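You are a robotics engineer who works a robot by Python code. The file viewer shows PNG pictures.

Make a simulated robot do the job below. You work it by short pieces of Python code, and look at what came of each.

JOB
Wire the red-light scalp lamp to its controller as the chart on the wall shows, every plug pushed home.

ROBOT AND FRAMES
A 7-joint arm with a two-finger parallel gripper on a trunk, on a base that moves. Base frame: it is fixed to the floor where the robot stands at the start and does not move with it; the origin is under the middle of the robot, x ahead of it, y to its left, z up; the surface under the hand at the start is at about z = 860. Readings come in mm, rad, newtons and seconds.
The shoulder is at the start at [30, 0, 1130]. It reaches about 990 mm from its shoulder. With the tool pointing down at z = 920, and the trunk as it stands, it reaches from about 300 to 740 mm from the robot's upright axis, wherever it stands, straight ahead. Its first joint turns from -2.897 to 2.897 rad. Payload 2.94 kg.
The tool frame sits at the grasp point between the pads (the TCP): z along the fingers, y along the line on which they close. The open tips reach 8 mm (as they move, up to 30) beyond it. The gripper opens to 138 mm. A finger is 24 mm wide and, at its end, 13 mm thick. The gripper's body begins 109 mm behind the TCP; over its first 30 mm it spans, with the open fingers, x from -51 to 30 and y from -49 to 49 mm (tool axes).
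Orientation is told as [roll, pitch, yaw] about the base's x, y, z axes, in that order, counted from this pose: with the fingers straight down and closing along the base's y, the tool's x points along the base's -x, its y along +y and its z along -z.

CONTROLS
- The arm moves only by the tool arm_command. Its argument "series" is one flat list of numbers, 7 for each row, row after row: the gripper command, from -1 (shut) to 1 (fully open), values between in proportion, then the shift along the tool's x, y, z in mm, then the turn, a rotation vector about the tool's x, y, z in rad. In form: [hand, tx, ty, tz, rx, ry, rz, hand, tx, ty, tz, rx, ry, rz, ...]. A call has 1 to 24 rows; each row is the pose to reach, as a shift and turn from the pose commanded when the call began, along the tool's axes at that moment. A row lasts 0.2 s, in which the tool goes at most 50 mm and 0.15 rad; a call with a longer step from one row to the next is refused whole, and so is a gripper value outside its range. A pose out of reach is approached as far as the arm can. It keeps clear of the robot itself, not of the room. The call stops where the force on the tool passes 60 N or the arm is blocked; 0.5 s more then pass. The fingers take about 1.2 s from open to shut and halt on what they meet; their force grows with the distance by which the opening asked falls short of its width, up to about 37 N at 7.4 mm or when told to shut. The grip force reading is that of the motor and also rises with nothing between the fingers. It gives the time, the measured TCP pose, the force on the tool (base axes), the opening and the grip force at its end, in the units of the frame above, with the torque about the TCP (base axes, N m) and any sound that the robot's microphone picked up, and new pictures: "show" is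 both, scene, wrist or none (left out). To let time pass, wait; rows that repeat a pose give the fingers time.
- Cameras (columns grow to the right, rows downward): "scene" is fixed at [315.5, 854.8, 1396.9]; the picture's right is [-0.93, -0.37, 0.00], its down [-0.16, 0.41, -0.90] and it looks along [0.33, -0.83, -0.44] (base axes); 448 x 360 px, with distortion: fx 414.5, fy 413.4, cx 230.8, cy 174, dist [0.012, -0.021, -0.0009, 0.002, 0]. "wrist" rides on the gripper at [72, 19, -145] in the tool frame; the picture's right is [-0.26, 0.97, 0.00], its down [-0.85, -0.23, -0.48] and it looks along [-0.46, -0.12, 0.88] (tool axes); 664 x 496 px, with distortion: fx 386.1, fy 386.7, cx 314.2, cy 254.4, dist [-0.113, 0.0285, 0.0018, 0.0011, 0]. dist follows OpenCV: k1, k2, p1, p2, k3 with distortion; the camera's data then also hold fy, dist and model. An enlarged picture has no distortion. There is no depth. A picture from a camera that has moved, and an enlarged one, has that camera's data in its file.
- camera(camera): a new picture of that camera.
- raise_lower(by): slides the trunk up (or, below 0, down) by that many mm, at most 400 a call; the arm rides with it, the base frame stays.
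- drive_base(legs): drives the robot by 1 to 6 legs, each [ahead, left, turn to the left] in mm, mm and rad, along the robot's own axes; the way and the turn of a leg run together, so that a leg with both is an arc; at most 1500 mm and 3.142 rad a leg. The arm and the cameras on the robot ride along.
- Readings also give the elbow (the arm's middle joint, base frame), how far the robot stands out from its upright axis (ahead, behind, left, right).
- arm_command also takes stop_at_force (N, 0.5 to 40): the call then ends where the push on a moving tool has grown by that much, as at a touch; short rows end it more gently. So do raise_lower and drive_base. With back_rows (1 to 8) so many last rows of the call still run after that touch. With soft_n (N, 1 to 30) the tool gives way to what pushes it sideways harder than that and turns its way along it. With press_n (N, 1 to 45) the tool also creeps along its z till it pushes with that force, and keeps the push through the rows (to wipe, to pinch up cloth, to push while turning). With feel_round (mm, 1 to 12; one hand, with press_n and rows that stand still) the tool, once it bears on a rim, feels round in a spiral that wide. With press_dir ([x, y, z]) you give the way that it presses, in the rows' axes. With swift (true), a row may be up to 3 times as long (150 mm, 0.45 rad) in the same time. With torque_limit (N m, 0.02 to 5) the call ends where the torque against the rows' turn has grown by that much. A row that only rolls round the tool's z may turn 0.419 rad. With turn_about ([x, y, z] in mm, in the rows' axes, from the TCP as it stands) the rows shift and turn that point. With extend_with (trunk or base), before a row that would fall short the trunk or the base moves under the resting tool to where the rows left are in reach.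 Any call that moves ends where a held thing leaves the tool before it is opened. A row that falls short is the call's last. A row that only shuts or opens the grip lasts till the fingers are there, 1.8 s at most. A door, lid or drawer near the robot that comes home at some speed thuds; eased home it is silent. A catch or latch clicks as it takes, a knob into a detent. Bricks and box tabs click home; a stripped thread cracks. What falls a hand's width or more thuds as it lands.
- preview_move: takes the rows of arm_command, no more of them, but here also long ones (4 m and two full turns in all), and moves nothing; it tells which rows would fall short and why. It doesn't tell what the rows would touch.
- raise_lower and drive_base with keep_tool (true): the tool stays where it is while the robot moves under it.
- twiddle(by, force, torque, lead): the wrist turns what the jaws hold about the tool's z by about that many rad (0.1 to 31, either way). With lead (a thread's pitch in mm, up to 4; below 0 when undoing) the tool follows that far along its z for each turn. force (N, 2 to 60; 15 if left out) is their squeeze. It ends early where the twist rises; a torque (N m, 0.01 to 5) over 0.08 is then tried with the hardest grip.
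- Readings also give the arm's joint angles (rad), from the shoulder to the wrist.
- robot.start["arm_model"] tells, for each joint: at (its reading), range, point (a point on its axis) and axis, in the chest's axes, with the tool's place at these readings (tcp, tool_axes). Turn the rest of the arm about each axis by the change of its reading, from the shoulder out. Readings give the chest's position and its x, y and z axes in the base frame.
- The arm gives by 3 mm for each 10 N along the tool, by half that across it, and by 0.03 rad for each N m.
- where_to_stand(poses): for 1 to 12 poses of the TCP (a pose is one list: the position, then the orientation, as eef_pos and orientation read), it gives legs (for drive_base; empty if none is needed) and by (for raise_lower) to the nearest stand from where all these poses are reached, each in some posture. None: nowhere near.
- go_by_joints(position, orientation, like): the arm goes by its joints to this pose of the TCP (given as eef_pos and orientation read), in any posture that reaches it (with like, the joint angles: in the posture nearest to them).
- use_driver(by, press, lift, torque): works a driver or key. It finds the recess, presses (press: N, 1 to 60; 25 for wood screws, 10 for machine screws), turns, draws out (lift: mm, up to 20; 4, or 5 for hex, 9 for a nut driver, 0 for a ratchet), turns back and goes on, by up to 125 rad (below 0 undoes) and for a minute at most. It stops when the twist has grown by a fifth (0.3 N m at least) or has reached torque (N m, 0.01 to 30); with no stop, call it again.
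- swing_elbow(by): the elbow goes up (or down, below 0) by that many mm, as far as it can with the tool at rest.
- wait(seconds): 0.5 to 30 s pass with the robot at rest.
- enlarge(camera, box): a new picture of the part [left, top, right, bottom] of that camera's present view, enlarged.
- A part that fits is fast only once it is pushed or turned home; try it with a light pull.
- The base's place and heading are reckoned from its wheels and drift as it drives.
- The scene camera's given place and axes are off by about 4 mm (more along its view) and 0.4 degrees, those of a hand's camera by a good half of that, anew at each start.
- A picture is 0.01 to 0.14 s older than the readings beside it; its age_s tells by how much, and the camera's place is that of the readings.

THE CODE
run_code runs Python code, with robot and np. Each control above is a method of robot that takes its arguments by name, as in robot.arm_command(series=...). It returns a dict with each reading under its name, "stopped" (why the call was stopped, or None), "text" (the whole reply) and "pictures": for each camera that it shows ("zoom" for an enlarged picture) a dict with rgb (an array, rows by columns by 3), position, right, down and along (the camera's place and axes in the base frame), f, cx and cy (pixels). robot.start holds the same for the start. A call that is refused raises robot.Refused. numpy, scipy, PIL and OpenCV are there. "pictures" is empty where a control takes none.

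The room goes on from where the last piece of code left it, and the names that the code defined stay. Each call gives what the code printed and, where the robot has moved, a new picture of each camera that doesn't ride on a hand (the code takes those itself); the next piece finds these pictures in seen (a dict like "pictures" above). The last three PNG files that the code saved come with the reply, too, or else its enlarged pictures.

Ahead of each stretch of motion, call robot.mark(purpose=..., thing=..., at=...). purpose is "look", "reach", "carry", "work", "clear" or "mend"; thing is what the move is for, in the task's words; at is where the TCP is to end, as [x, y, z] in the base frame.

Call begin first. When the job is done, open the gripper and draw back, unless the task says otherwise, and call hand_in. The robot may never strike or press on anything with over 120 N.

Request:
begin()

```text
The code runs in /workdir/runs/start0.
time: 0.0
eef_pos: [392.3, -45.3, 1201.2]
orientation: [-0.001, -0.001, 0.001]
ft_force: [0.3, 0.5, -0.4]
ft_torque: [-0.03, -0.02, 0.02]
width: 137.8
grasp_force: 0.1
joint angles: [-0.511, -0.065, -0.604, 1.768, -0.037, 1.426, -0.087]
elbow: [45.4, -14.2, 1492.0]
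trunk travel left (down, up): [-350.0, 104.0]
robot x, y, heading: [3.3, -3.3, -0.001]
stands out: [445.0, 283.0, 283.0, 283.0]
chest position: [-0.4, 0.5, 1130.6]
chest axes: [[1.0, 0.0, 0.0], [0.0, 1.0, 0.0], [0.0, 0.0, 1.0]]
at 0 s; pictures: scene
```

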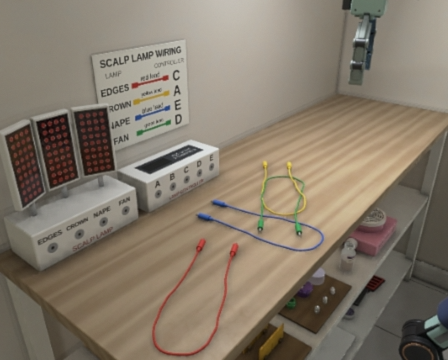

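```python
import numpy as np, cv2
from PIL import Image
print(robot.start.keys())
print(robot.start['text'])
print(robot.start['arm_model'])
def save(p,name,scale=1):
    im=Image.fromarray(np.asarray(p['rgb']).astype(np.uint8))
    if scale!=1: im=im.resize((int(im.width*scale),int(im.height*scale)),Image.LANCZOS)
    im.save(name)
r=robot.camera(camera='wrist')
print(r['text'])
w0=r['pictures']['wrist']
print({k:v for k,v in w0.items() if k!='rgb'})
save(w0,'w0.png')
r=robot.enlarge(camera='scene',box=[80,30,200,150])
z=r['pictures']['zoom']; save(z,'chart.png'); print({k:v for k,v in z.items() if k!='rgb'}, z['rgb'].shape)
r=robot.enlarge(camera='scene',box=[0,130,230,280])
z=r['pictures']['zoom']; save(z,'boxes.png'); print({k:v for k,v in z.items() if k!='rgb'}, z['rgb'].shape)
```

```text
dict_keys(['stopped', 'text', 'time', 'eef_pos', 'orientation', 'ft_force', 'ft_torque', 'width', 'grasp_force', 'joint angles', 'elbow', 'trunk travel left (down, up)', 'robot x, y, heading', 'stands out', 'chest position', 'chest axes', 'pictures', 'arm_model'])
time: 0.0
eef_pos: [392.3, -45.3, 1201.2]
orientation: [-0.001, -0.001, 0.001]
ft_force: [0.3, 0.5, -0.4]
ft_torque: [-0.03, -0.02, 0.02]
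width: 137.8
grasp_force: 0.1
joint angles: [-0.511, -0.065, -0.604, 1.768, -0.037, 1.426, -0.087]
elbow: [45.4, -14.2, 1492.0]
trunk travel left (down, up): [-350.0, 104.0]
robot x, y, heading: [3.3, -3.3, -0.001]
stands out: [445.0, 283.0, 283.0, 283.0]
chest position: [-0.4, 0.5, 1130.6]
chest axes: [[1.0, 0.0, 0.0], [0.0, 1.0, 0.0], [0.0, 0.0, 1.0]]
{'at': [-0.51051, -0.06423, -0.60423, 1.76802, -0.03683, 1.42681, -0.08744], 'range': [[-2.86234, 2.86234], [-1.46608, 2.05949], [-2.56563, 2.56563], [0.03491, 2.56563], [-2.86234, 2.86234], [-2.00713, 2.00713], [-3.00197, 3.00197]], 'point': [[30.0, 0.0, -140.0], [30.0, 0.0, 0.0], [24.0, -3.4, 107.8], [43.9, -14.5, 361.1], [159.1, -25.9, 378.8], [393.7, -46.4, 344.6], [393.7, -46.4, 274.6]], 'axis': [[0.0, 0.0, -1.0], [-0.4887, 0.8725, 0.0], [-0.056, -0.0314, 0.9979], [0.0925, 0.995, 0.0364], [0.9858, -0.0864, -0.1437], [0.0873, 0.9962, 0.0], [-0.0002, 0.0, -1.0]], 'slides': [False, False, False, False, False, False, False], 'tcp': [393.6, -46.4, 72.6], 'tool_axes': [[-1.0, 0.0, 0.0002], [0.0, 1.0, 0.0], [-0.0002, 0.0, -1.0]]}
taken
{'position': array([ 322.3,  -26.6, 1346.8]), 'right': array([0.2607, 0.9654, 0.0011]), 'down': array([ 0.8488, -0.2297,  0.4763]), 'along': array([ 0.46  , -0.1233, -0.8793]), 'f': 386.1, 'cx': 314.2, 'cy': 254.4, 'fy': 386.7, 'dist': array([-0.113 ,  0.0285,  0.0018,  0.0011,  0.    ]), 'model': 'radial', 'age_s': 0.03}
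{'position': array([ 315.5,  854.8, 1396.9]), 'right': array([-0.9281, -0.3723,  0.    ]), 'down': array([-0.1632,  0.4069, -0.8988]), 'along': array([ 0.3346, -0.8341, -0.4385]), 'f': 1236.2, 'cx': 494.9, 'cy': 429.9, 'age_s': 0.1} (358, 448, 3)
{'position': array([ 315.5,  854.8, 1396.9]), 'right': array([-0.9281, -0.3723,  0.    ]), 'down': array([-0.1632,  0.4069, -0.8988]), 'along': array([ 0.3346, -0.8341, -0.4385]), 'f': 805.4, 'cx': 449.5, 'cy': 118.5, 'age_s': 0.1} (358, 448, 3)
at 0 s; pictures: w0.png, chart.png, boxes.png
```

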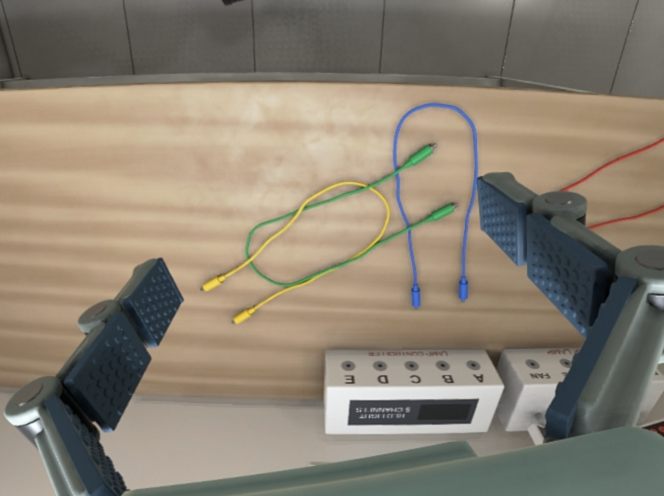

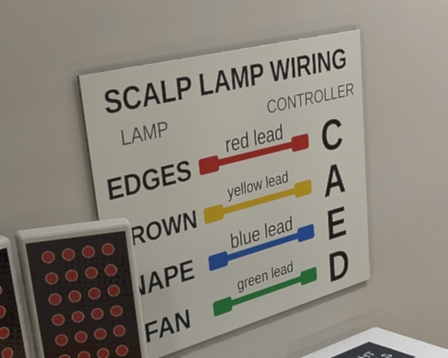

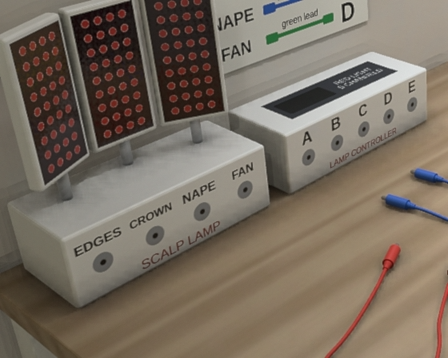

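```python
def zoom(cam,box,name=None,scale=2):
    r=robot.enlarge(camera=cam,box=box)
    z=r['pictures']['zoom']
    if name: save(z,name,scale)
    return z
s0=robot.camera(camera='scene')['pictures']['scene']
print({k:v for k,v in s0.items() if k!='rgb'})
zs1=zoom('scene',[180,150,330,270],'zs1.png')
zs2=zoom('scene',[115,135,225,223],'zs2.png')
zs3=zoom('scene',[20,175,145,275],'zs3.png')
```

```text
{'position': array([ 315.5,  854.8, 1396.9]), 'right': array([-0.9281, -0.3723,  0.    ]), 'down': array([-0.1632,  0.4069, -0.8988]), 'along': array([ 0.3346, -0.8341, -0.4385]), 'f': 414.5, 'cx': 230.8, 'cy': 174.0, 'fy': 413.4, 'dist': array([ 0.012 , -0.021 , -0.0009,  0.002 ,  0.    ]), 'model': 'radial', 'age_s': 0.1}
at 0 s; pictures: zs1.png, zs2.png, zs3.png
```

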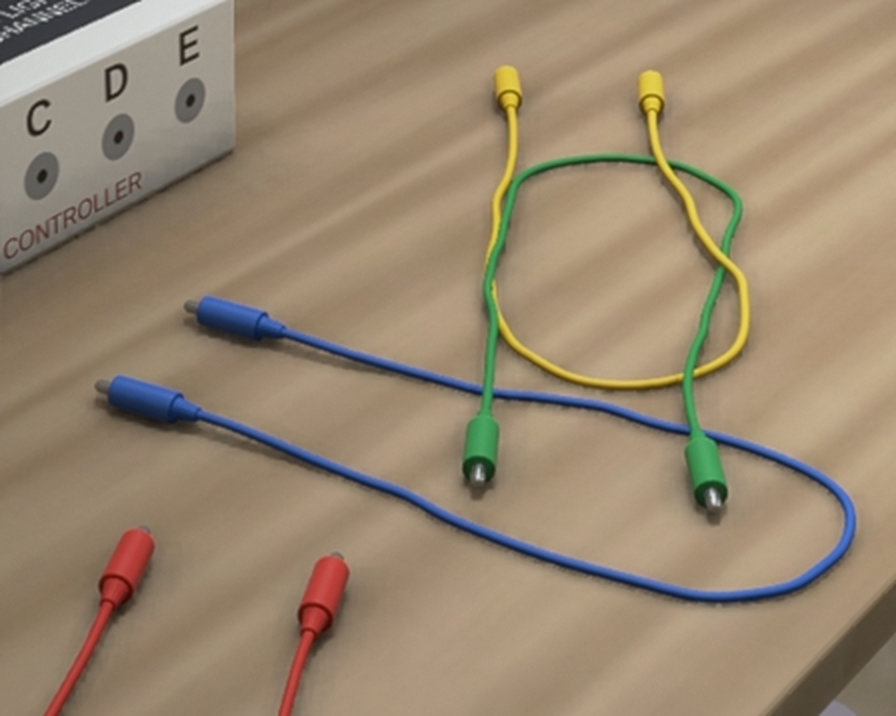

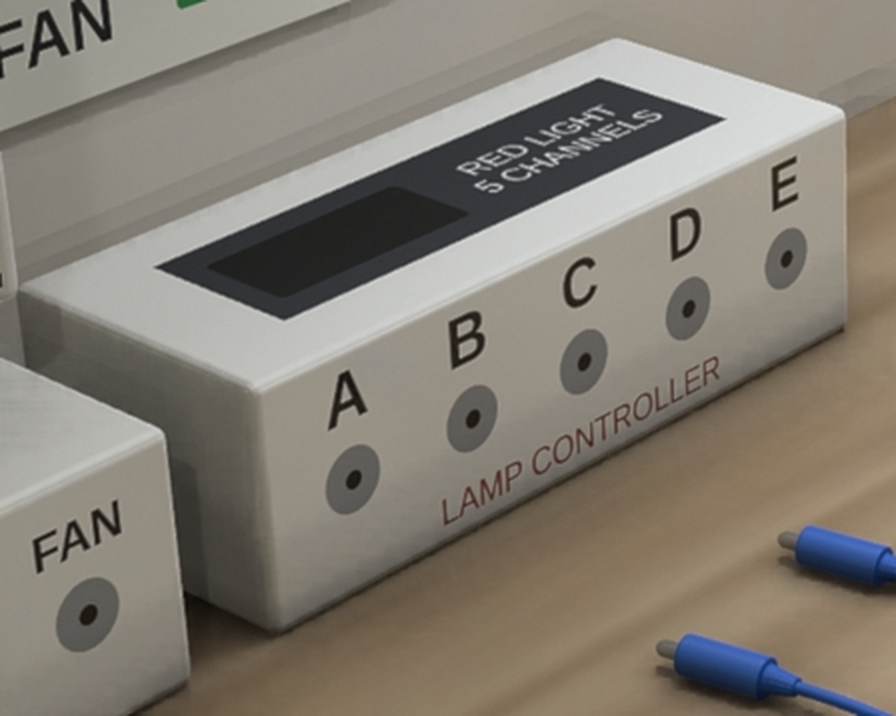

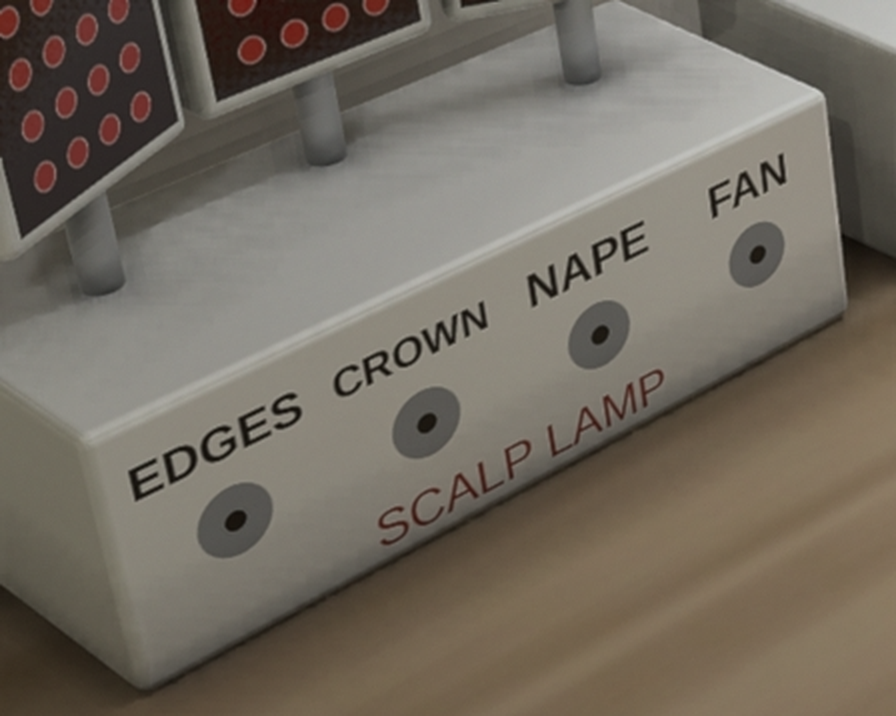

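```python
zw1=zoom('wrist',[180,130,490,340],'zw1.png',2)
zw2=zoom('wrist',[315,330,505,450],'zw2.png',2)
zw3=zoom('wrist',[390,250,490,325],'zw3.png',1)
print(zw1['rgb'].shape)
```

```text
(498, 664, 3)
at 0 s; pictures: zw1.png, zw2.png, zw3.png
```

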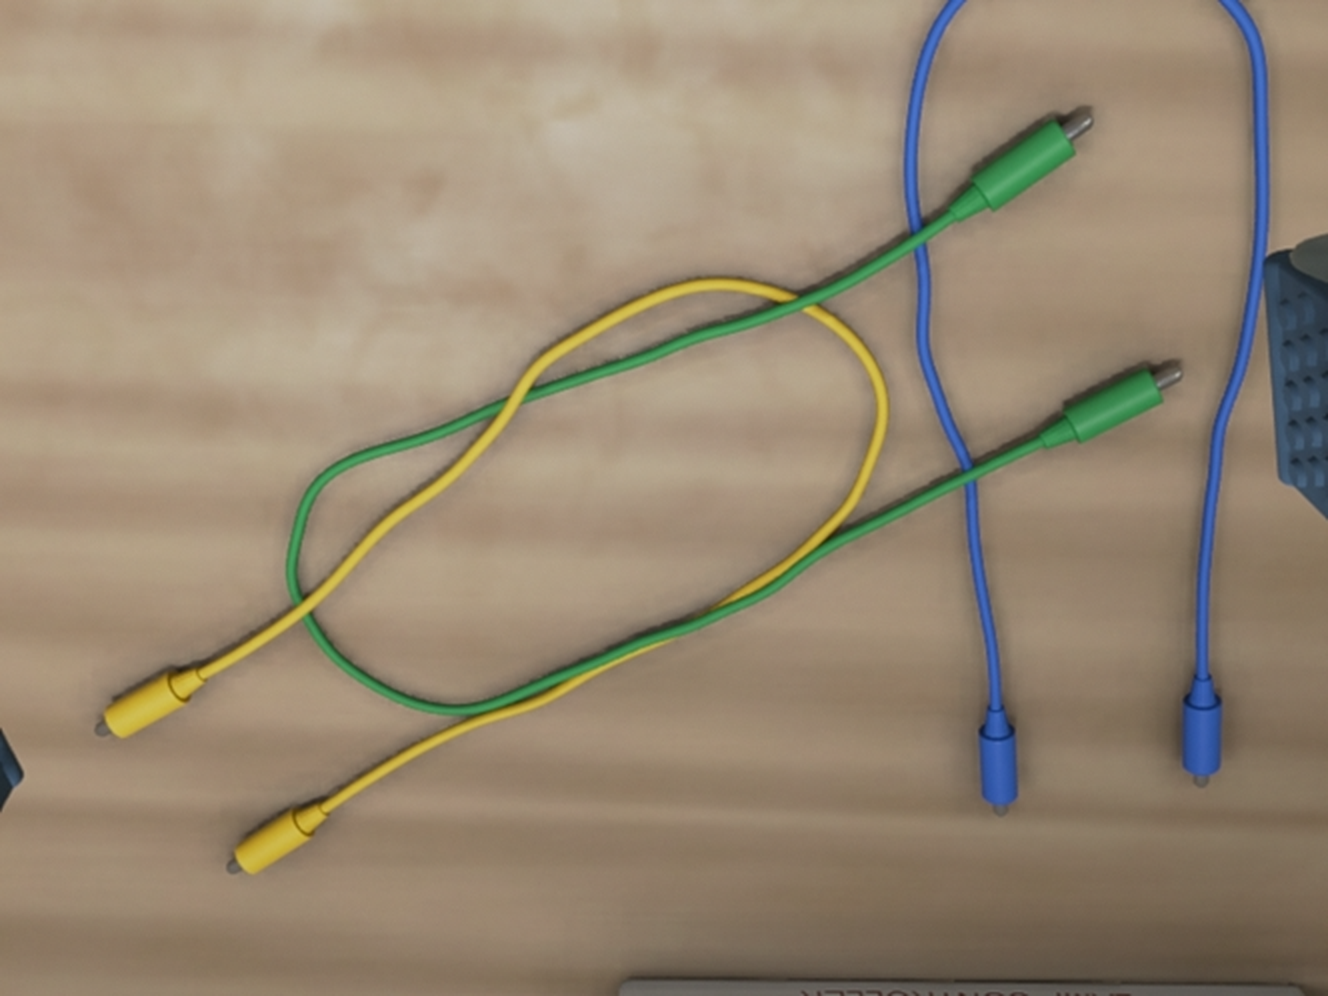

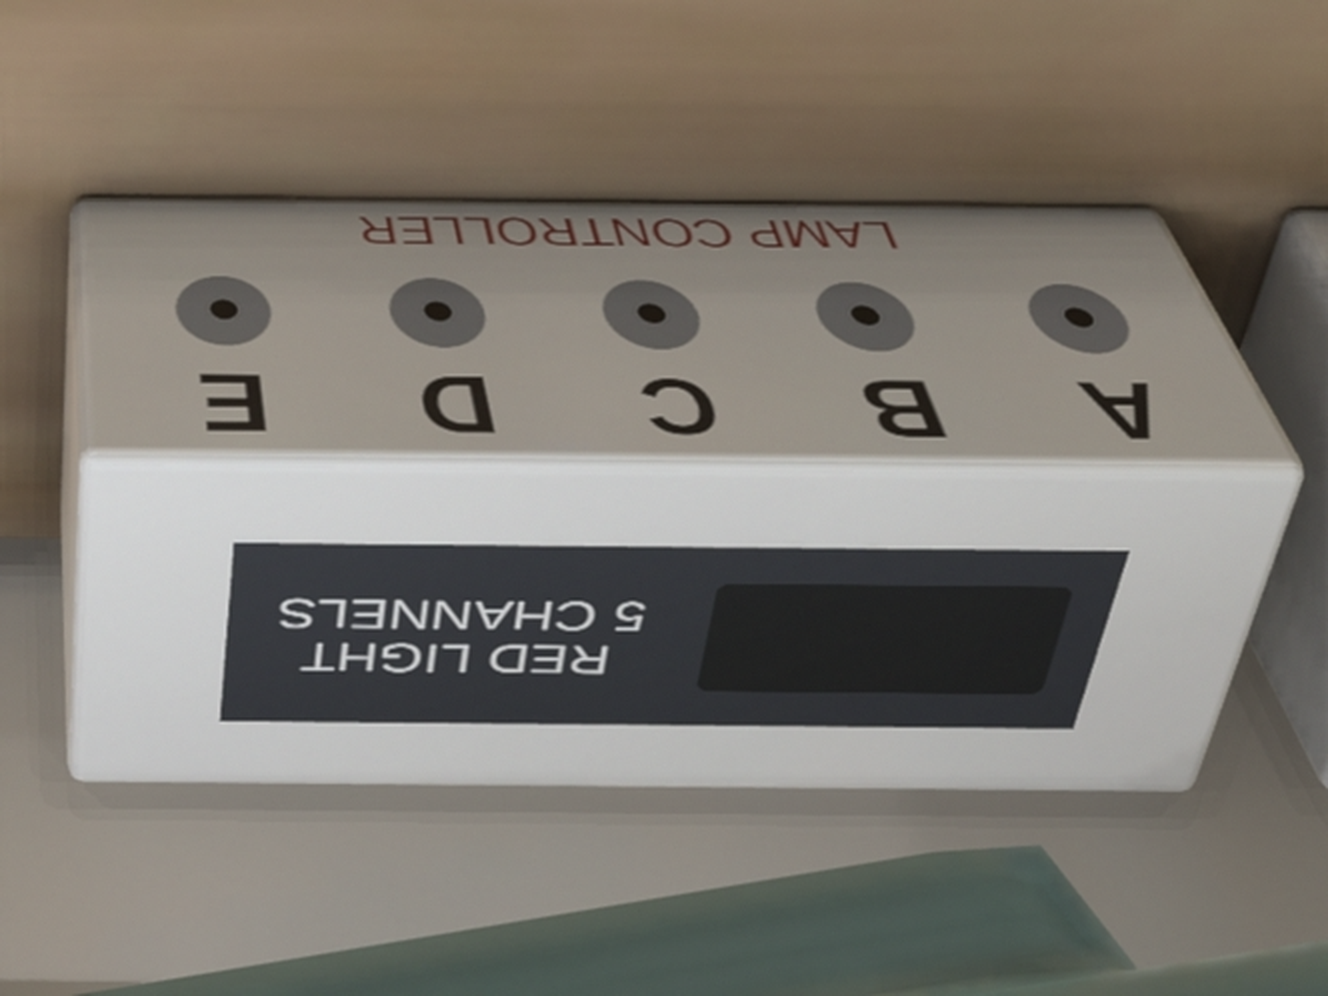

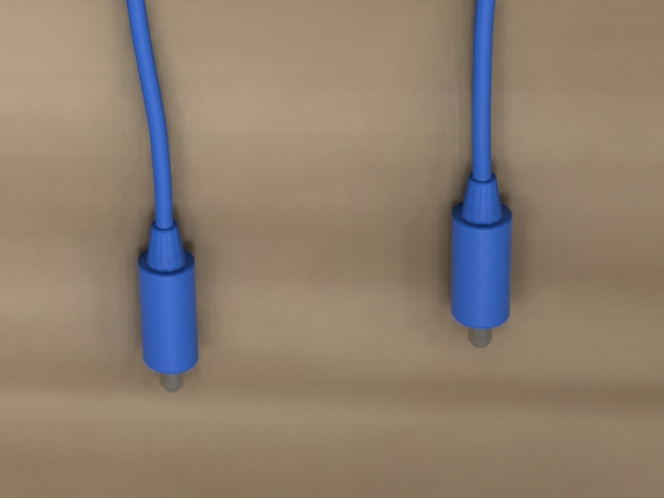

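```python
np.set_printoptions(precision=2,suppress=True,linewidth=150)
def ray(p,u,v,scale=1):
    u=(u+0.5)/scale-0.5; v=(v+0.5)/scale-0.5
    if 'dist' in p:
        K=np.array([[p['f'],0,p['cx']],[0,p.get('fy',p['f']),p['cy']],[0,0,1.]])
        x,y=cv2.undistortPointsIter(np.array([[[u,v]]],float),K,np.array(p['dist']),None,None,(3,50,1e-9))[0,0]
    else:
        x=(u-p['cx'])/p['f']; y=(v-p['cy'])/p['f']
    d=np.array(p['along'])+x*np.array(p['right'])+y*np.array(p['down'])
    return np.array(p['position'],float), d/np.linalg.norm(d)
def proj(p,X,scale=1):
    X=np.array(X,float)-p['position']
    c=np.array([X@p['right'],X@p['down'],X@p['along']])
    x,y=c[0]/c[2],c[1]/c[2]
    if 'dist' in p:
        k1,k2,p1,p2,k3=p['dist']; r2=x*x+y*y
        g=1+k1*r2+k2*r2*r2+k3*r2**3
        x,y=x*g+2*p1*x*y+p2*(r2+2*x*x), y*g+p1*(r2+2*y*y)+2*p2*x*y
    u=p['f']*x+p['cx']; v=p.get('fy',p['f'])*y+p['cy']
    return np.array([(u+0.5)*scale-0.5,(v+0.5)*scale-0.5])
def tri(*rays):
    A=np.zeros((3,3));b=np.zeros(3)
    for o,d in rays:
        M=np.eye(3)-np.outer(d,d);A+=M;b+=M@o
    X=np.linalg.solve(A,b)
    e=[np.linalg.norm((np.eye(3)-np.outer(d,d))@(X-o)) for o,d in rays]
    return X,np.array(e)
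def onz(r,z):
    o,d=r; return o+d*(z-o[2])/d[2]
sc={'A':(353,480),'B':(472,419),'C':(584,362),'D':(688,309),'E':(786,258)}
wc={'A':(1079,318),'B':(865,315),'C':(651,313),'D':(437,311),'E':(223,309)}
S={}
for k in sc:
    S[k],e=tri(ray(zs2,*sc[k],2),ray(zw2,*wc[k],2)); print(k,S[k],e)
for n,a,b in [('top front E',(845,110),(84,455)),('top front A',(255,388),(1302,466)),('bot E',(845,331),(75,200)),('bot A',(275,633),(1157,209)),('backtop E',(617,38),(70,779)),('backtop A',(18,287),(1192,791))]:
    print(n,*tri(ray(zs2,*a,2),ray(zw2,*b,2)))
for n,a,b in [('b1 tip',(185,305),(1001,815)),('b2 tip',(95,384),(1201,786)),('g1 tip',(714,510),(1092,115)),('g2 tip',(478,482),(1182,370)),('b1 boot',(284,332),(995,709)),('b2 boot',(198,414),(1203,677)),('y1 boot',(653,113),(204,674)),('y2 boot',(511,110),(326,808))]:
    print(n,*tri(ray(zs1,*a,2),ray(zw1,*b,2)))
```

```text
A [806.63 101.6  911.59] [1.24 1.24]
B [792.64  54.09 911.72] [1.24 1.24]
C [778.51   6.63 912.05] [1.05 1.05]
D [764.64 -40.68 912.22] [0.9 0.9]
E [750.48 -87.81 912.88] [0.85 0.85]
top front E [ 741.71 -119.75  956.06] [1.1 1.1]
top front A [816.19 132.63 954.83] [1.87 1.87]
bot E [ 744.06 -120.16  872.64] [0.38 0.38]
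bot A [817.36 133.51 873.73] [1.48 1.48]
backtop E [ 843.1  -148.74  956.86] [1.38 1.38]
backtop A [917.71 104.26 956.32] [1.75 1.75]
b1 tip [699.83  31.98 878.31] [0.43 0.43]
b2 tip [706.77 102.95 877.82] [0.9 0.9]
g1 tip [458.87  92.2  874.97] [0.55 0.55]
g2 tip [544.39 110.07 876.9 ] [0.13 0.13]
b1 boot [653.34  36.23 878.06] [0.16 0.16]
b2 boot [660.11 107.29 877.61] [0.48 0.48]
y1 boot [ 565.06 -222.05  881.49] [1.33 1.33]
y2 boot [ 630.48 -201.12  880.42] [0.65 0.65]
at 0 s; pictures: none, as the robot has not moved
```

```python
ZT=871.
# bench front edge from wrist picture
for uv in [(30,90),(150,87),(300,86),(450,88),(640,98)]:
    print('edge',onz(ray(w0,*uv),ZT))
lc={'EDGES':(235,520),'CROWN':(426,423),'NAPE':(600,335),'FAN':(757,254)}
for k in lc: 
    S[k]=onz(ray(zs3,*lc[k],2),911.3); print(k,S[k])
print('lamp bot',onz(ray(zs3,146,691,2),873),onz(ray(zs3,846,315,2),873))
for n,a in [('r1 front',(138,538)),('r1 boot',(107,603)),('r2 front',(333,565)),('r2 boot',(308,634))]:
    print(n,onz(ray(zs1,*a,2),878))
zs4=zoom('scene',[0,90,150,210],'zs4.png')
zs5=zoom('scene',[130,220,305,360],'zs5.png')
zw4=zoom('wrist',[490,330,664,460],'zw4.png',1.5)
```

```text
edge [ 260.93 -367.86  871.  ]
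edge [ 304.55 -221.52  871.  ]
edge [353.41 -51.6  871.  ]
edge [398.95 117.61 871.  ]
edge [463.22 352.97 871.  ]
EDGES [887.43 367.03 911.3 ]
CROWN [870.48 309.86 911.3 ]
NAPE [853.31 252.54 911.3 ]
FAN [836.86 194.91 911.3 ]
lamp bot [898.15 398.56 873.  ] [827.97 164.73 873.  ]
r1 front [646.46 191.73 878.  ]
r1 boot [639.83 230.84 878.  ]
r2 front [575.1  180.86 878.  ]
r2 boot [568.6  221.05 878.  ]
at 0 s; pictures: zs4.png, zs5.png, zw4.png
```

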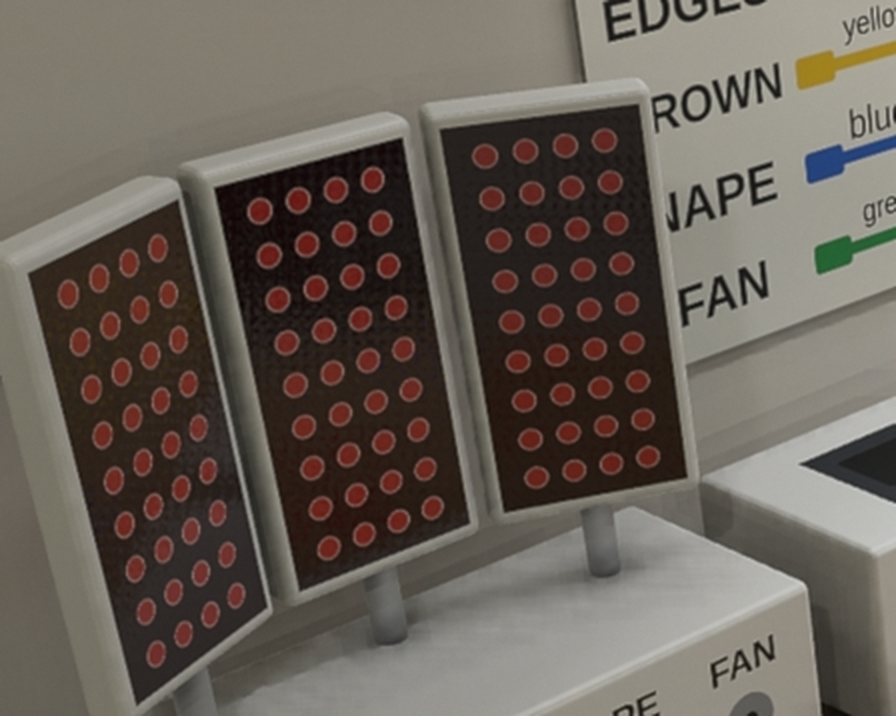

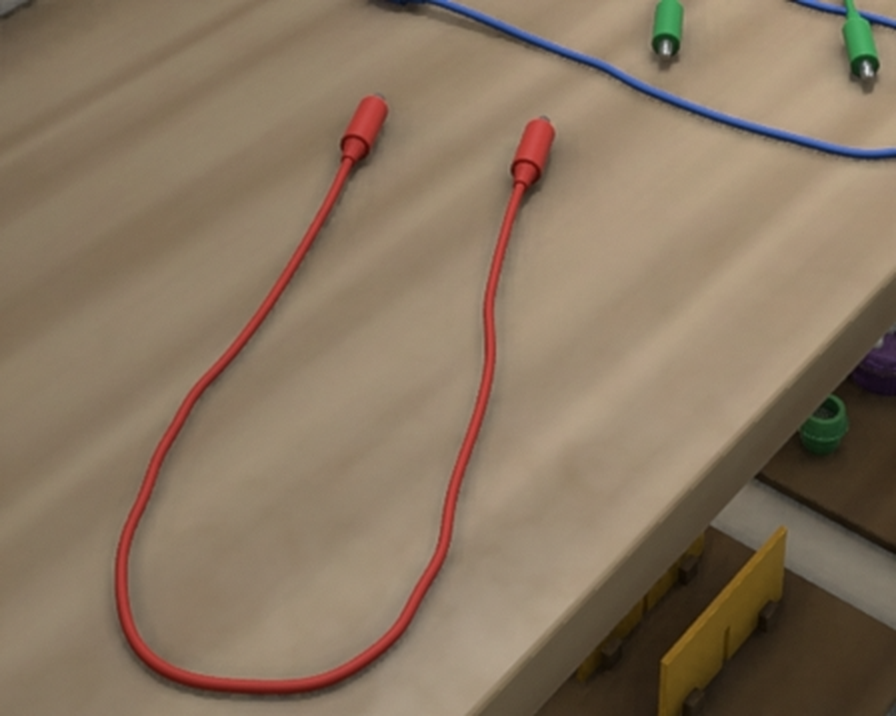

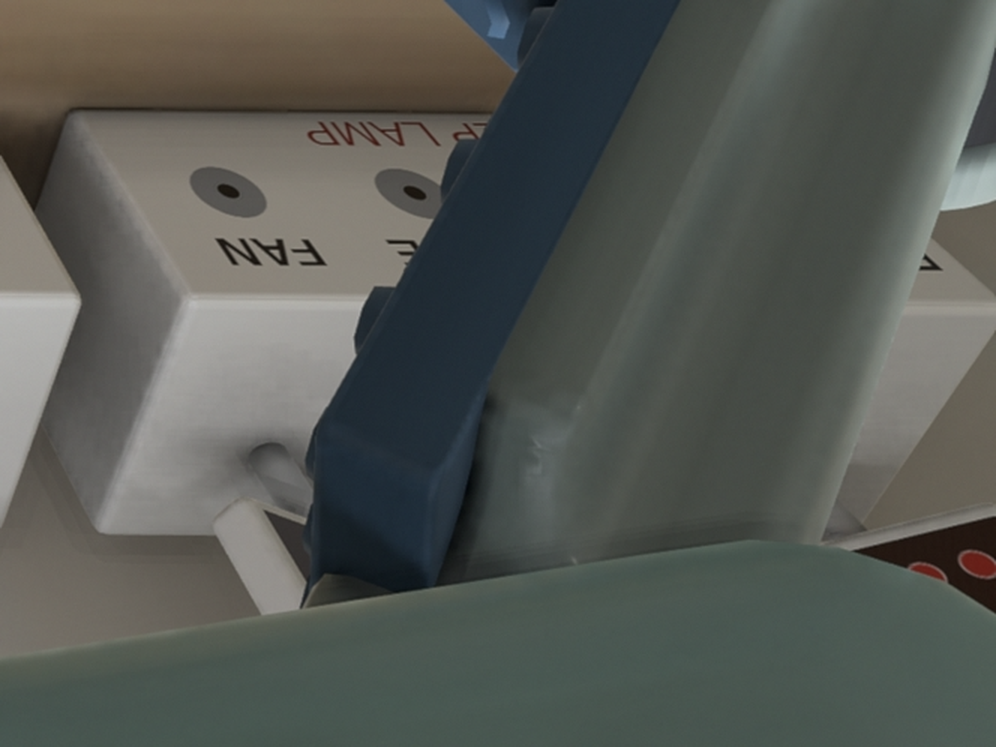

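```python
ang=-np.arctan2(S['A'][0]-S['E'][0],S['A'][1]-S['E'][1]); print(ang,np.degrees(ang))
N=np.array([np.cos(ang),np.sin(ang),0]); T=np.array([-np.sin(ang),np.cos(ang),0]); Z=np.array([0,0,1.])
def nt(X): X=np.array(X); return np.array([X@N,X@T,X[2]])
def xyz(n,t,z): return n*N+t*T+z*Z
def projv(p,X):
    X=X-p['position']
    cx_,cy_,cz=X@p['right'],X@p['down'],X@p['along']
    x,y=cx_/cz,cy_/cz
    bad=(cz<=0)|(x*x+y*y>1.6)
    if 'dist' in p:
        k1,k2,p1,p2,k3=p['dist']; r2=x*x+y*y
        g=1+k1*r2+k2*r2*r2+k3*r2**3
        x,y=x*g+2*p1*x*y+p2*(r2+2*x*x), y*g+p1*(r2+2*y*y)+2*p2*x*y
    u=p['f']*x+p['cx']; v=p.get('fy',p['f'])*y+p['cy']
    u[bad]=-10
    return u.astype(np.float32),v.astype(np.float32)
def ortho(p,z,n0=320,n1=780,t0=-150,t1=720,res=1.5,grid=100):
    nn=n1-np.arange(int((n1-n0)*res))/res; tt=t1-np.arange(int((t1-t0)*res))/res
    TT,NN=np.meshgrid(tt,nn)
    X=NN[...,None]*N+TT[...,None]*T+z*Z
    u,v=projv(p,X)
    im=cv2.remap(np.ascontiguousarray(p['rgb']).astype(np.uint8),u,v,cv2.INTER_CUBIC)
    if grid:
        for n in range(int(np.ceil(n0/grid)*grid),int(n1)+1,grid):
            y=int((n1-n)*res); cv2.line(im,(0,y),(im.shape[1],y),(255,255,255),1); cv2.putText(im,str(n),(2,y-2),0,0.45,(0,0,0),1)
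        for t in range(int(np.ceil(t0/grid)*grid),int(t1)+1,grid):
            x=int((t1-t)*res); cv2.line(im,(x,0),(x,im.shape[0]),(255,255,255),1); cv2.putText(im,str(t),(x+2,12),0,0.45,(0,0,0),1)
    return im
Image.fromarray(ortho(w0,876)).save('o1.png'); Image.fromarray(ortho(s0,876)).save('o2.png')
for k in S: print(k,nt(S[k]))
print('FAN tri',*[nt(tri(ray(zs3,757,254,2),ray(zw4,228,191,1.5))[0])],nt(tri(ray(zs3,600,335,2),ray(zw4,414,192,1.5))[0]))
print('post',nt(tri(ray(zs3,579,75,2),ray(zw4,270,462,1.5))[0]))
print('panel corner',nt(tri(ray(zs4,696,484,2),ray(zw4,243,500,1.5))[0]))
```

```text
-0.2881511601755892 -16.509845339859428
A [744.5  326.64 911.59]
B [744.59 277.11 911.72]
C [744.53 227.59 912.05]
D [744.67 178.29 912.22]
E [744.5  129.08 912.88]
EDGES [746.54 604.09 911.3 ]
CROWN [746.54 544.46 911.3 ]
NAPE [746.36 484.62 911.3 ]
FAN [746.97 424.7  911.3 ]
FAN tri [744.06 425.75 911.37] [743.62 485.33 911.06]
post [812.47 435.92 957.34]
panel corner [790.25 404.17 988.3 ]
at 0 s; pictures: o1.png, o2.png
```

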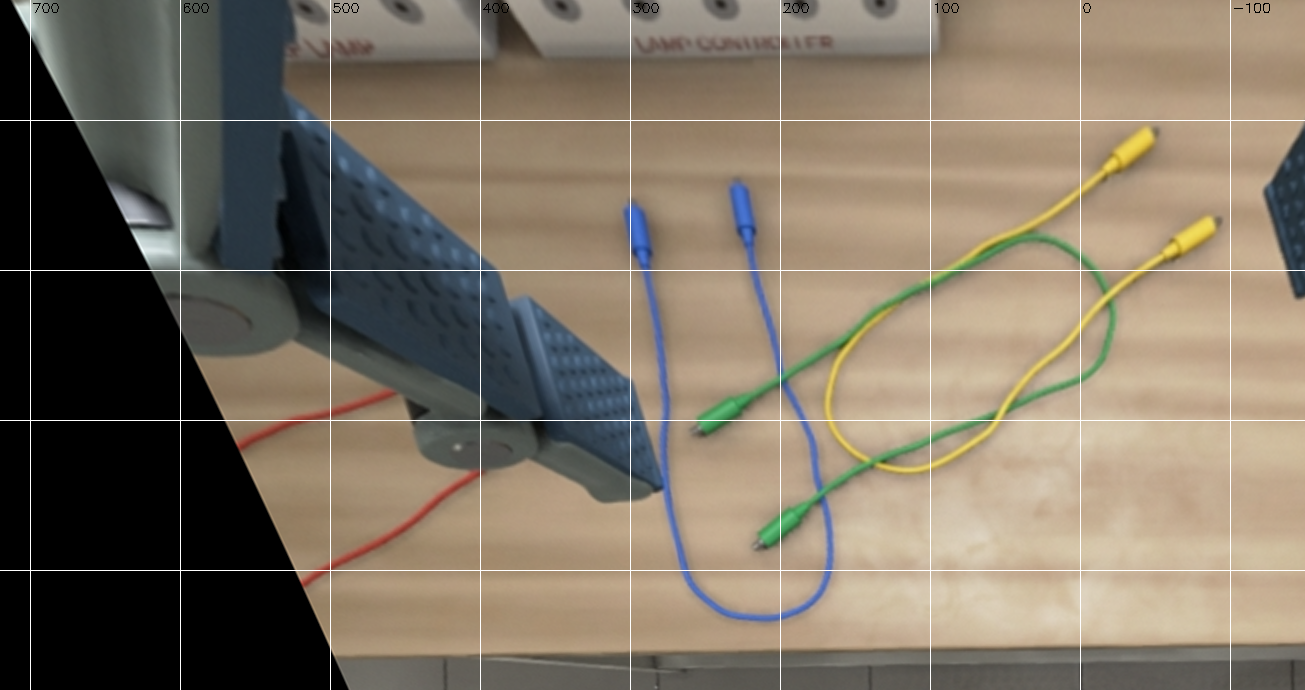

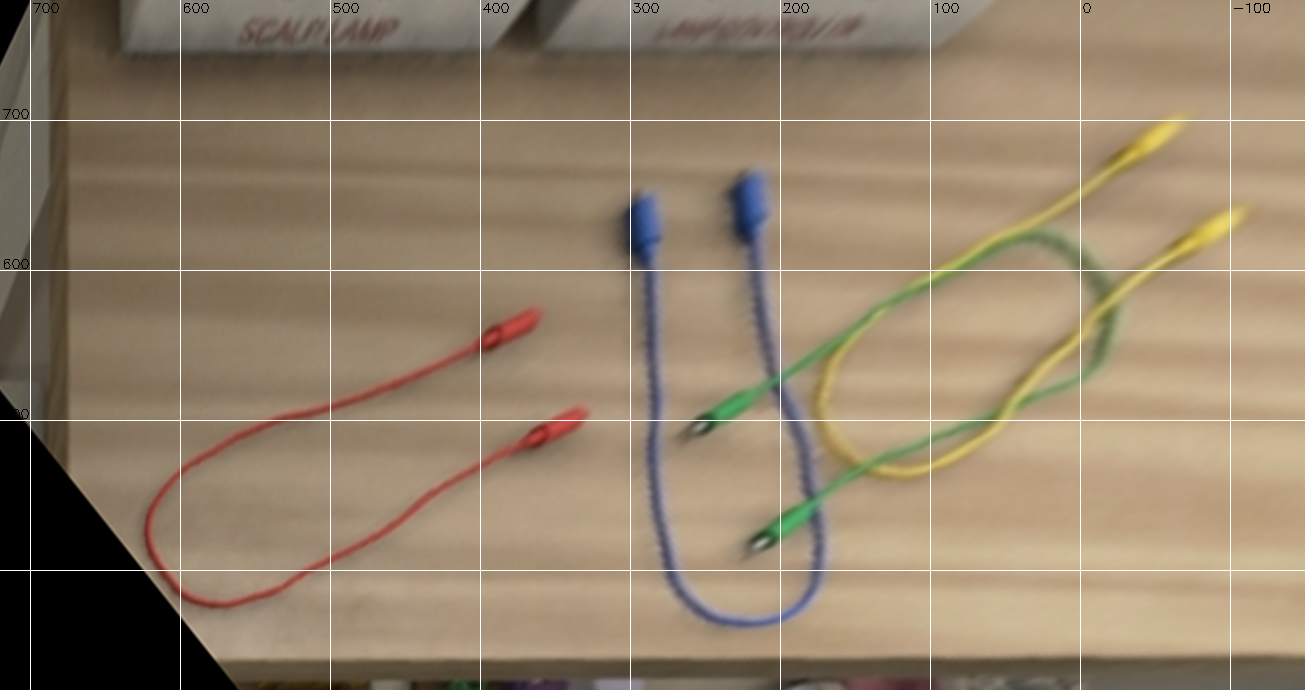

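```python
from scipy.spatial.transform import Rotation as Rot
from scipy.optimize import least_squares
R0=np.diag([-1.,1,-1])
def R_of(ori): return Rot.from_euler('xyz',ori).as_matrix()@R0
def ori_of(R): return Rot.from_matrix(R@R0.T).as_euler('xyz')
TILT=np.radians(15)
def Rtool(yaw,tilt=TILT):
    # yaw: heading of the plug in base frame; fingers lean forward by tilt
    return Rot.from_euler('z',yaw).as_matrix()@Rot.from_euler('y',-tilt).as_matrix()@R0
print(Rtool(0))
zb=zoom('scene',[300,230,448,360],'zb.png')
zf=zoom('wrist',[150,0,520,120],'zf.png',1.5)
poses=[]
for n,t,z,a in [(720,604,935,0),(720,129,935,0),(680,-30,900,-57),(620,-70,900,-60),(430,200,900,120),(560,380,900,-68)]:
    poses.append(list(xyz(n,t,z))+list(ori_of(Rtool(ang+np.radians(a)))))
r=robot.where_to_stand(poses=[[float(x) for x in p] for p in poses]); print(r['text'])
```

```text
[[-0.97  0.    0.26]
 [ 0.    1.    0.  ]
 [-0.26  0.   -0.97]]
legs: [[150.0, 300.0, 0.0]]
by: 0.0
at 0 s; pictures: scene, zb.png, zf.png
```

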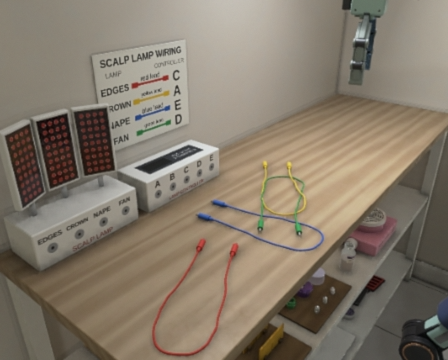

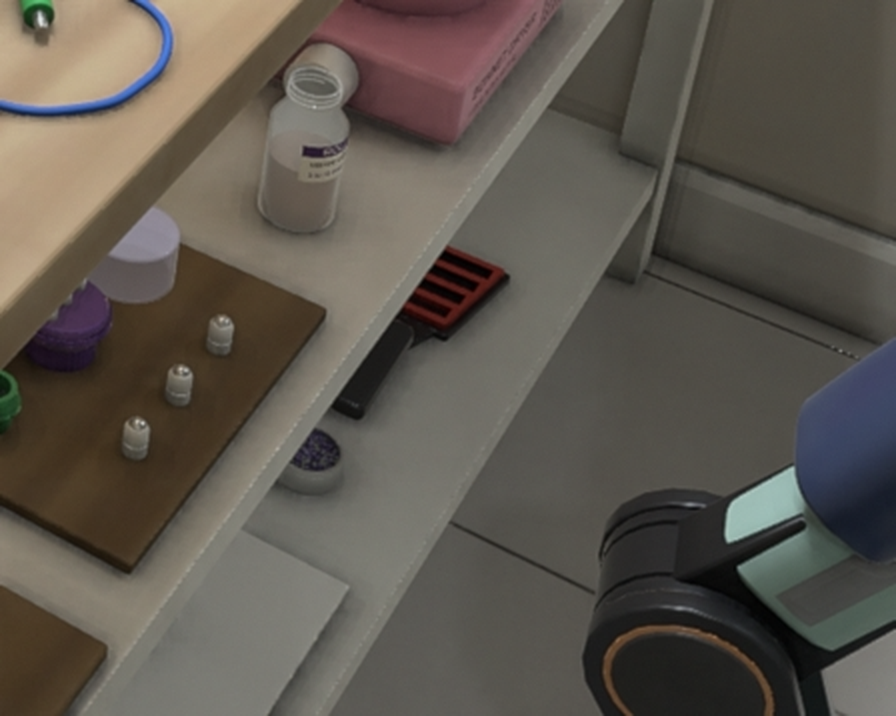

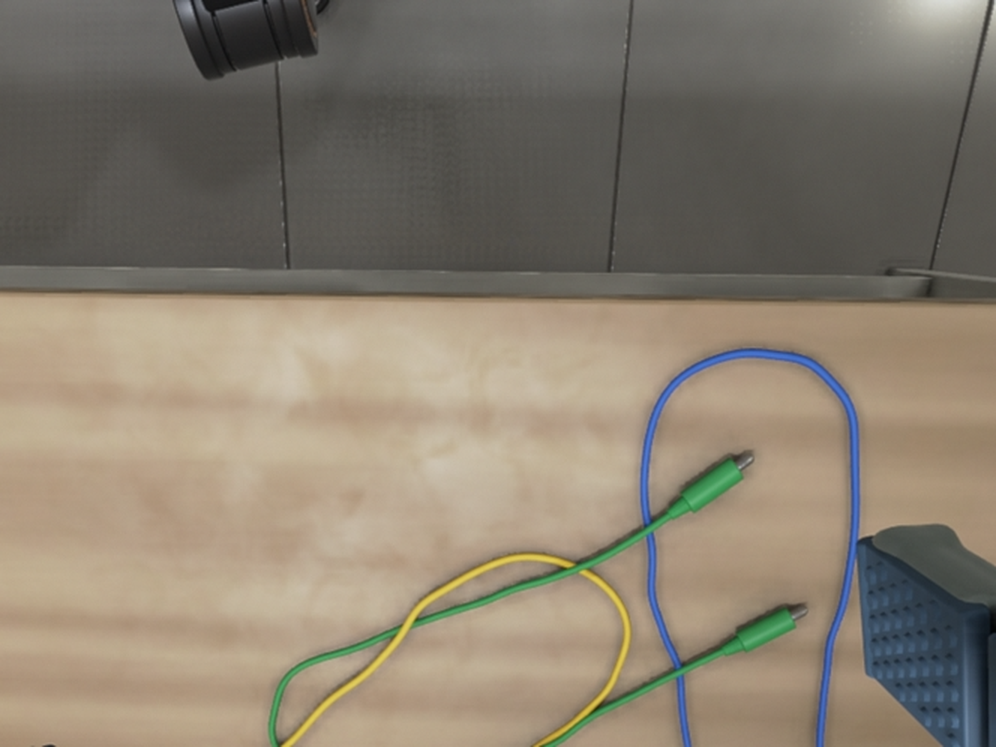

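```python
D=(xyz(30,325,0)-np.array([3.3,-3.3,0]))[:2]; th=ang
V=np.array([[np.sin(th)/th,-(1-np.cos(th))/th],[(1-np.cos(th))/th,np.sin(th)/th]])
leg=np.linalg.solve(V,D); print(D,leg)
robot.mark(purpose='reach',thing='red lead',at=[float(x) for x in xyz(30+389,325-42,1201)])
r=robot.drive_base(legs=[[float(leg[0]),float(leg[1]),float(th)]]); print(r['text'])
last=r
w1=robot.camera(camera='wrist')['pictures']['wrist']; save(w1,'w1.png',1.5)
print(nt(r['eef_pos']))
```

```text
[117.82 306.38] [ 72.86 321.23]
time: 3.4
eef_pos: [484.7, 149.8, 1201.9]
orientation: [-0.001, -0.001, -0.282]
ft_force: [-0.3, 0.1, -0.2]
ft_torque: [0.01, 0.02, 0.0]
width: 137.8
grasp_force: 0.0
joint angles: [-0.511, -0.065, -0.604, 1.768, -0.037, 1.428, -0.087]
elbow: [158.6, 277.4, 1491.8]
trunk travel left (down, up): [-350.0, 104.0]
robot x, y, heading: [121.0, 307.0, -0.283]
stands out: [445.0, 283.0, 283.0, 283.0]
chest position: [118.4, 303.7, 1130.0]
chest axes: [[0.9603, -0.279, 0.0], [0.279, 0.9603, 0.0002], [-0.0001, -0.0002, 1.0]]
[ 422.15  281.37 1201.9 ]
at 3 s; pictures: scene, w1.png
```

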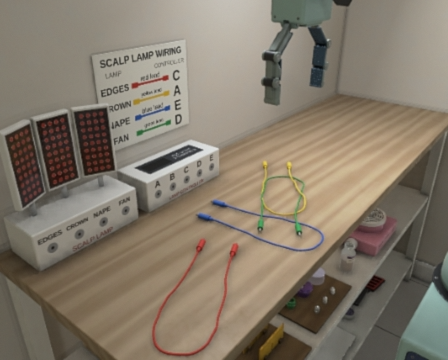

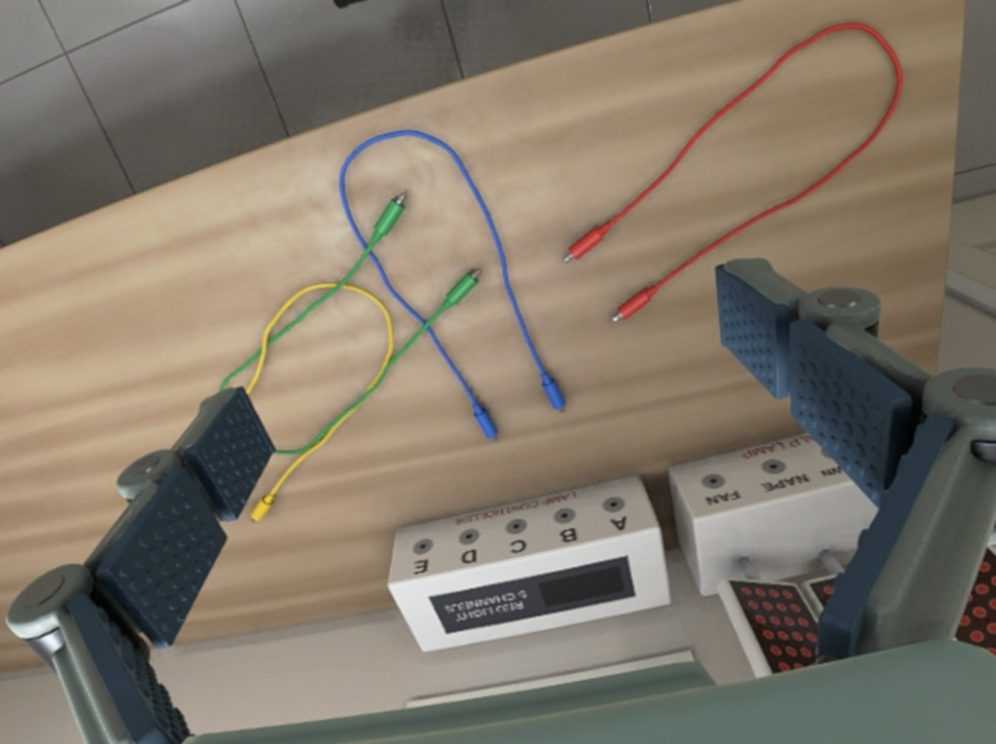

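```python
def zoom_at(cam,X,half,base=None,name=None,scale=1):
    if base is None: base=robot.camera(camera=cam)['pictures'][cam]
    u,v=proj(base,X); H,W=base['rgb'].shape[:2]
    hh=half*H/W
    box=[max(0,u-half),max(0,v-hh),min(W,u+half),min(H,v+hh)]
    return zoom(cam,[int(round(b)) for b in box],name,scale)
def hole(z,uv,rad):
    # centroid of the dark hole near uv
    g=np.asarray(z['rgb']).astype(float).mean(2); H,W=g.shape
    yy,xx=np.mgrid[:H,:W]
    gs=cv2.GaussianBlur(g,(0,0),1.5)
    m=(xx-uv[0])**2+(yy-uv[1])**2<rad**2
    i=np.argmin(np.where(m,gs,999)); v0,u0=divmod(i,W)
    lo=gs[v0,u0]; thr=lo+22
    n,lab=cv2.connectedComponents((gs<thr).astype(np.uint8)); mk=lab==lab[v0,u0]
    return np.array([xx[mk].mean(),yy[mk].mean()]),mk.sum()
obs={k:[] for k in S}
for k in 'ABCDE':
    uv,a=hole(zw2,proj(zw2,S[k]),14); obs[k].append(('w0',zw2,uv))
    uv,a=hole(zs2,proj(zs2,S[k]),9); obs[k].append(('s',zs2,uv))
for k in lc:
    uv,a=hole(zs3,proj(zs3,S[k]),9); obs[k].append(('s',zs3,uv))
for k in ['FAN','NAPE']:
    uv,a=hole(zw4,np.array({'FAN':(228,191),'NAPE':(414,192)}[k])/1.5,8); obs[k].append(('w0',zw4,uv))
za=zoom('wrist',[255,300,445,440],'za.png',1.5)
zb=zoom('wrist',[440,270,590,380],'zb.png',1.)
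zc=zoom('wrist',[355,130,465,230],'zc.png',1.5)
for k in 'ABCDE':
    uv,a=hole(za,proj(za,S[k]),22); obs[k].append(('w1',za,uv)); print(k,uv,proj(za,S[k]),a)
for k in ['FAN','NAPE']:
    uv,a=hole(zb,proj(zb,S[k]),25); obs[k].append(('w1',zb,uv)); print(k,uv,proj(zb,S[k]),a)
for k in obs:
    o={a:ray(b,*c) for a,b,c in obs[k]}
    if 'w1' in o:
        X,e=tri(o['w0'],o['w1']); X2,e2=tri(o['s'],o['w1']); print(k,nt(X),e,nt(X2),e2)
```

```text
A [528.06 121.71] [500.72 127.03] 418
B [417.39 150.96] [387.8  149.99] 1187
C [307.57 175.  ] [277.2  172.53] 1220
D [200.39 198.39] [169.44 194.59] 1210
E [ 95.61 221.37] [ 63.75 216.43] 1176
FAN [149.34 221.15] [113.19 232.03] 2027
NAPE [320.98 183.56] [285.36 196.32] 2158
A [766.81 340.56 886.84] [0.06 0.06] [734.04 337.17 921.84] [1.08 1.08]
B [769.35 288.96 886.68] [1.4 1.4] [735.03 289.05 922.93] [2.53 2.53]
C [770.5  236.93 886.45] [1.66 1.66] [734.76 241.15 923.77] [3.07 3.07]
D [771.61 184.96 886.24] [1.89 1.89] [734.52 193.55 924.57] [3.58 3.58]
E [773.03 132.86 885.72] [2.16 2.16] [734.21 146.19 925.5 ] [4.11 4.11]
NAPE [766.12 508.05 886.12] [0.26 0.26] [734.71 492.28 920.57] [0.67 0.67]
FAN [766.93 445.22 886.35] [0.67 0.67] [735.09 433.88 920.93] [1.24 1.24]
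at 3 s; pictures: za.png, zb.png, zc.png
```

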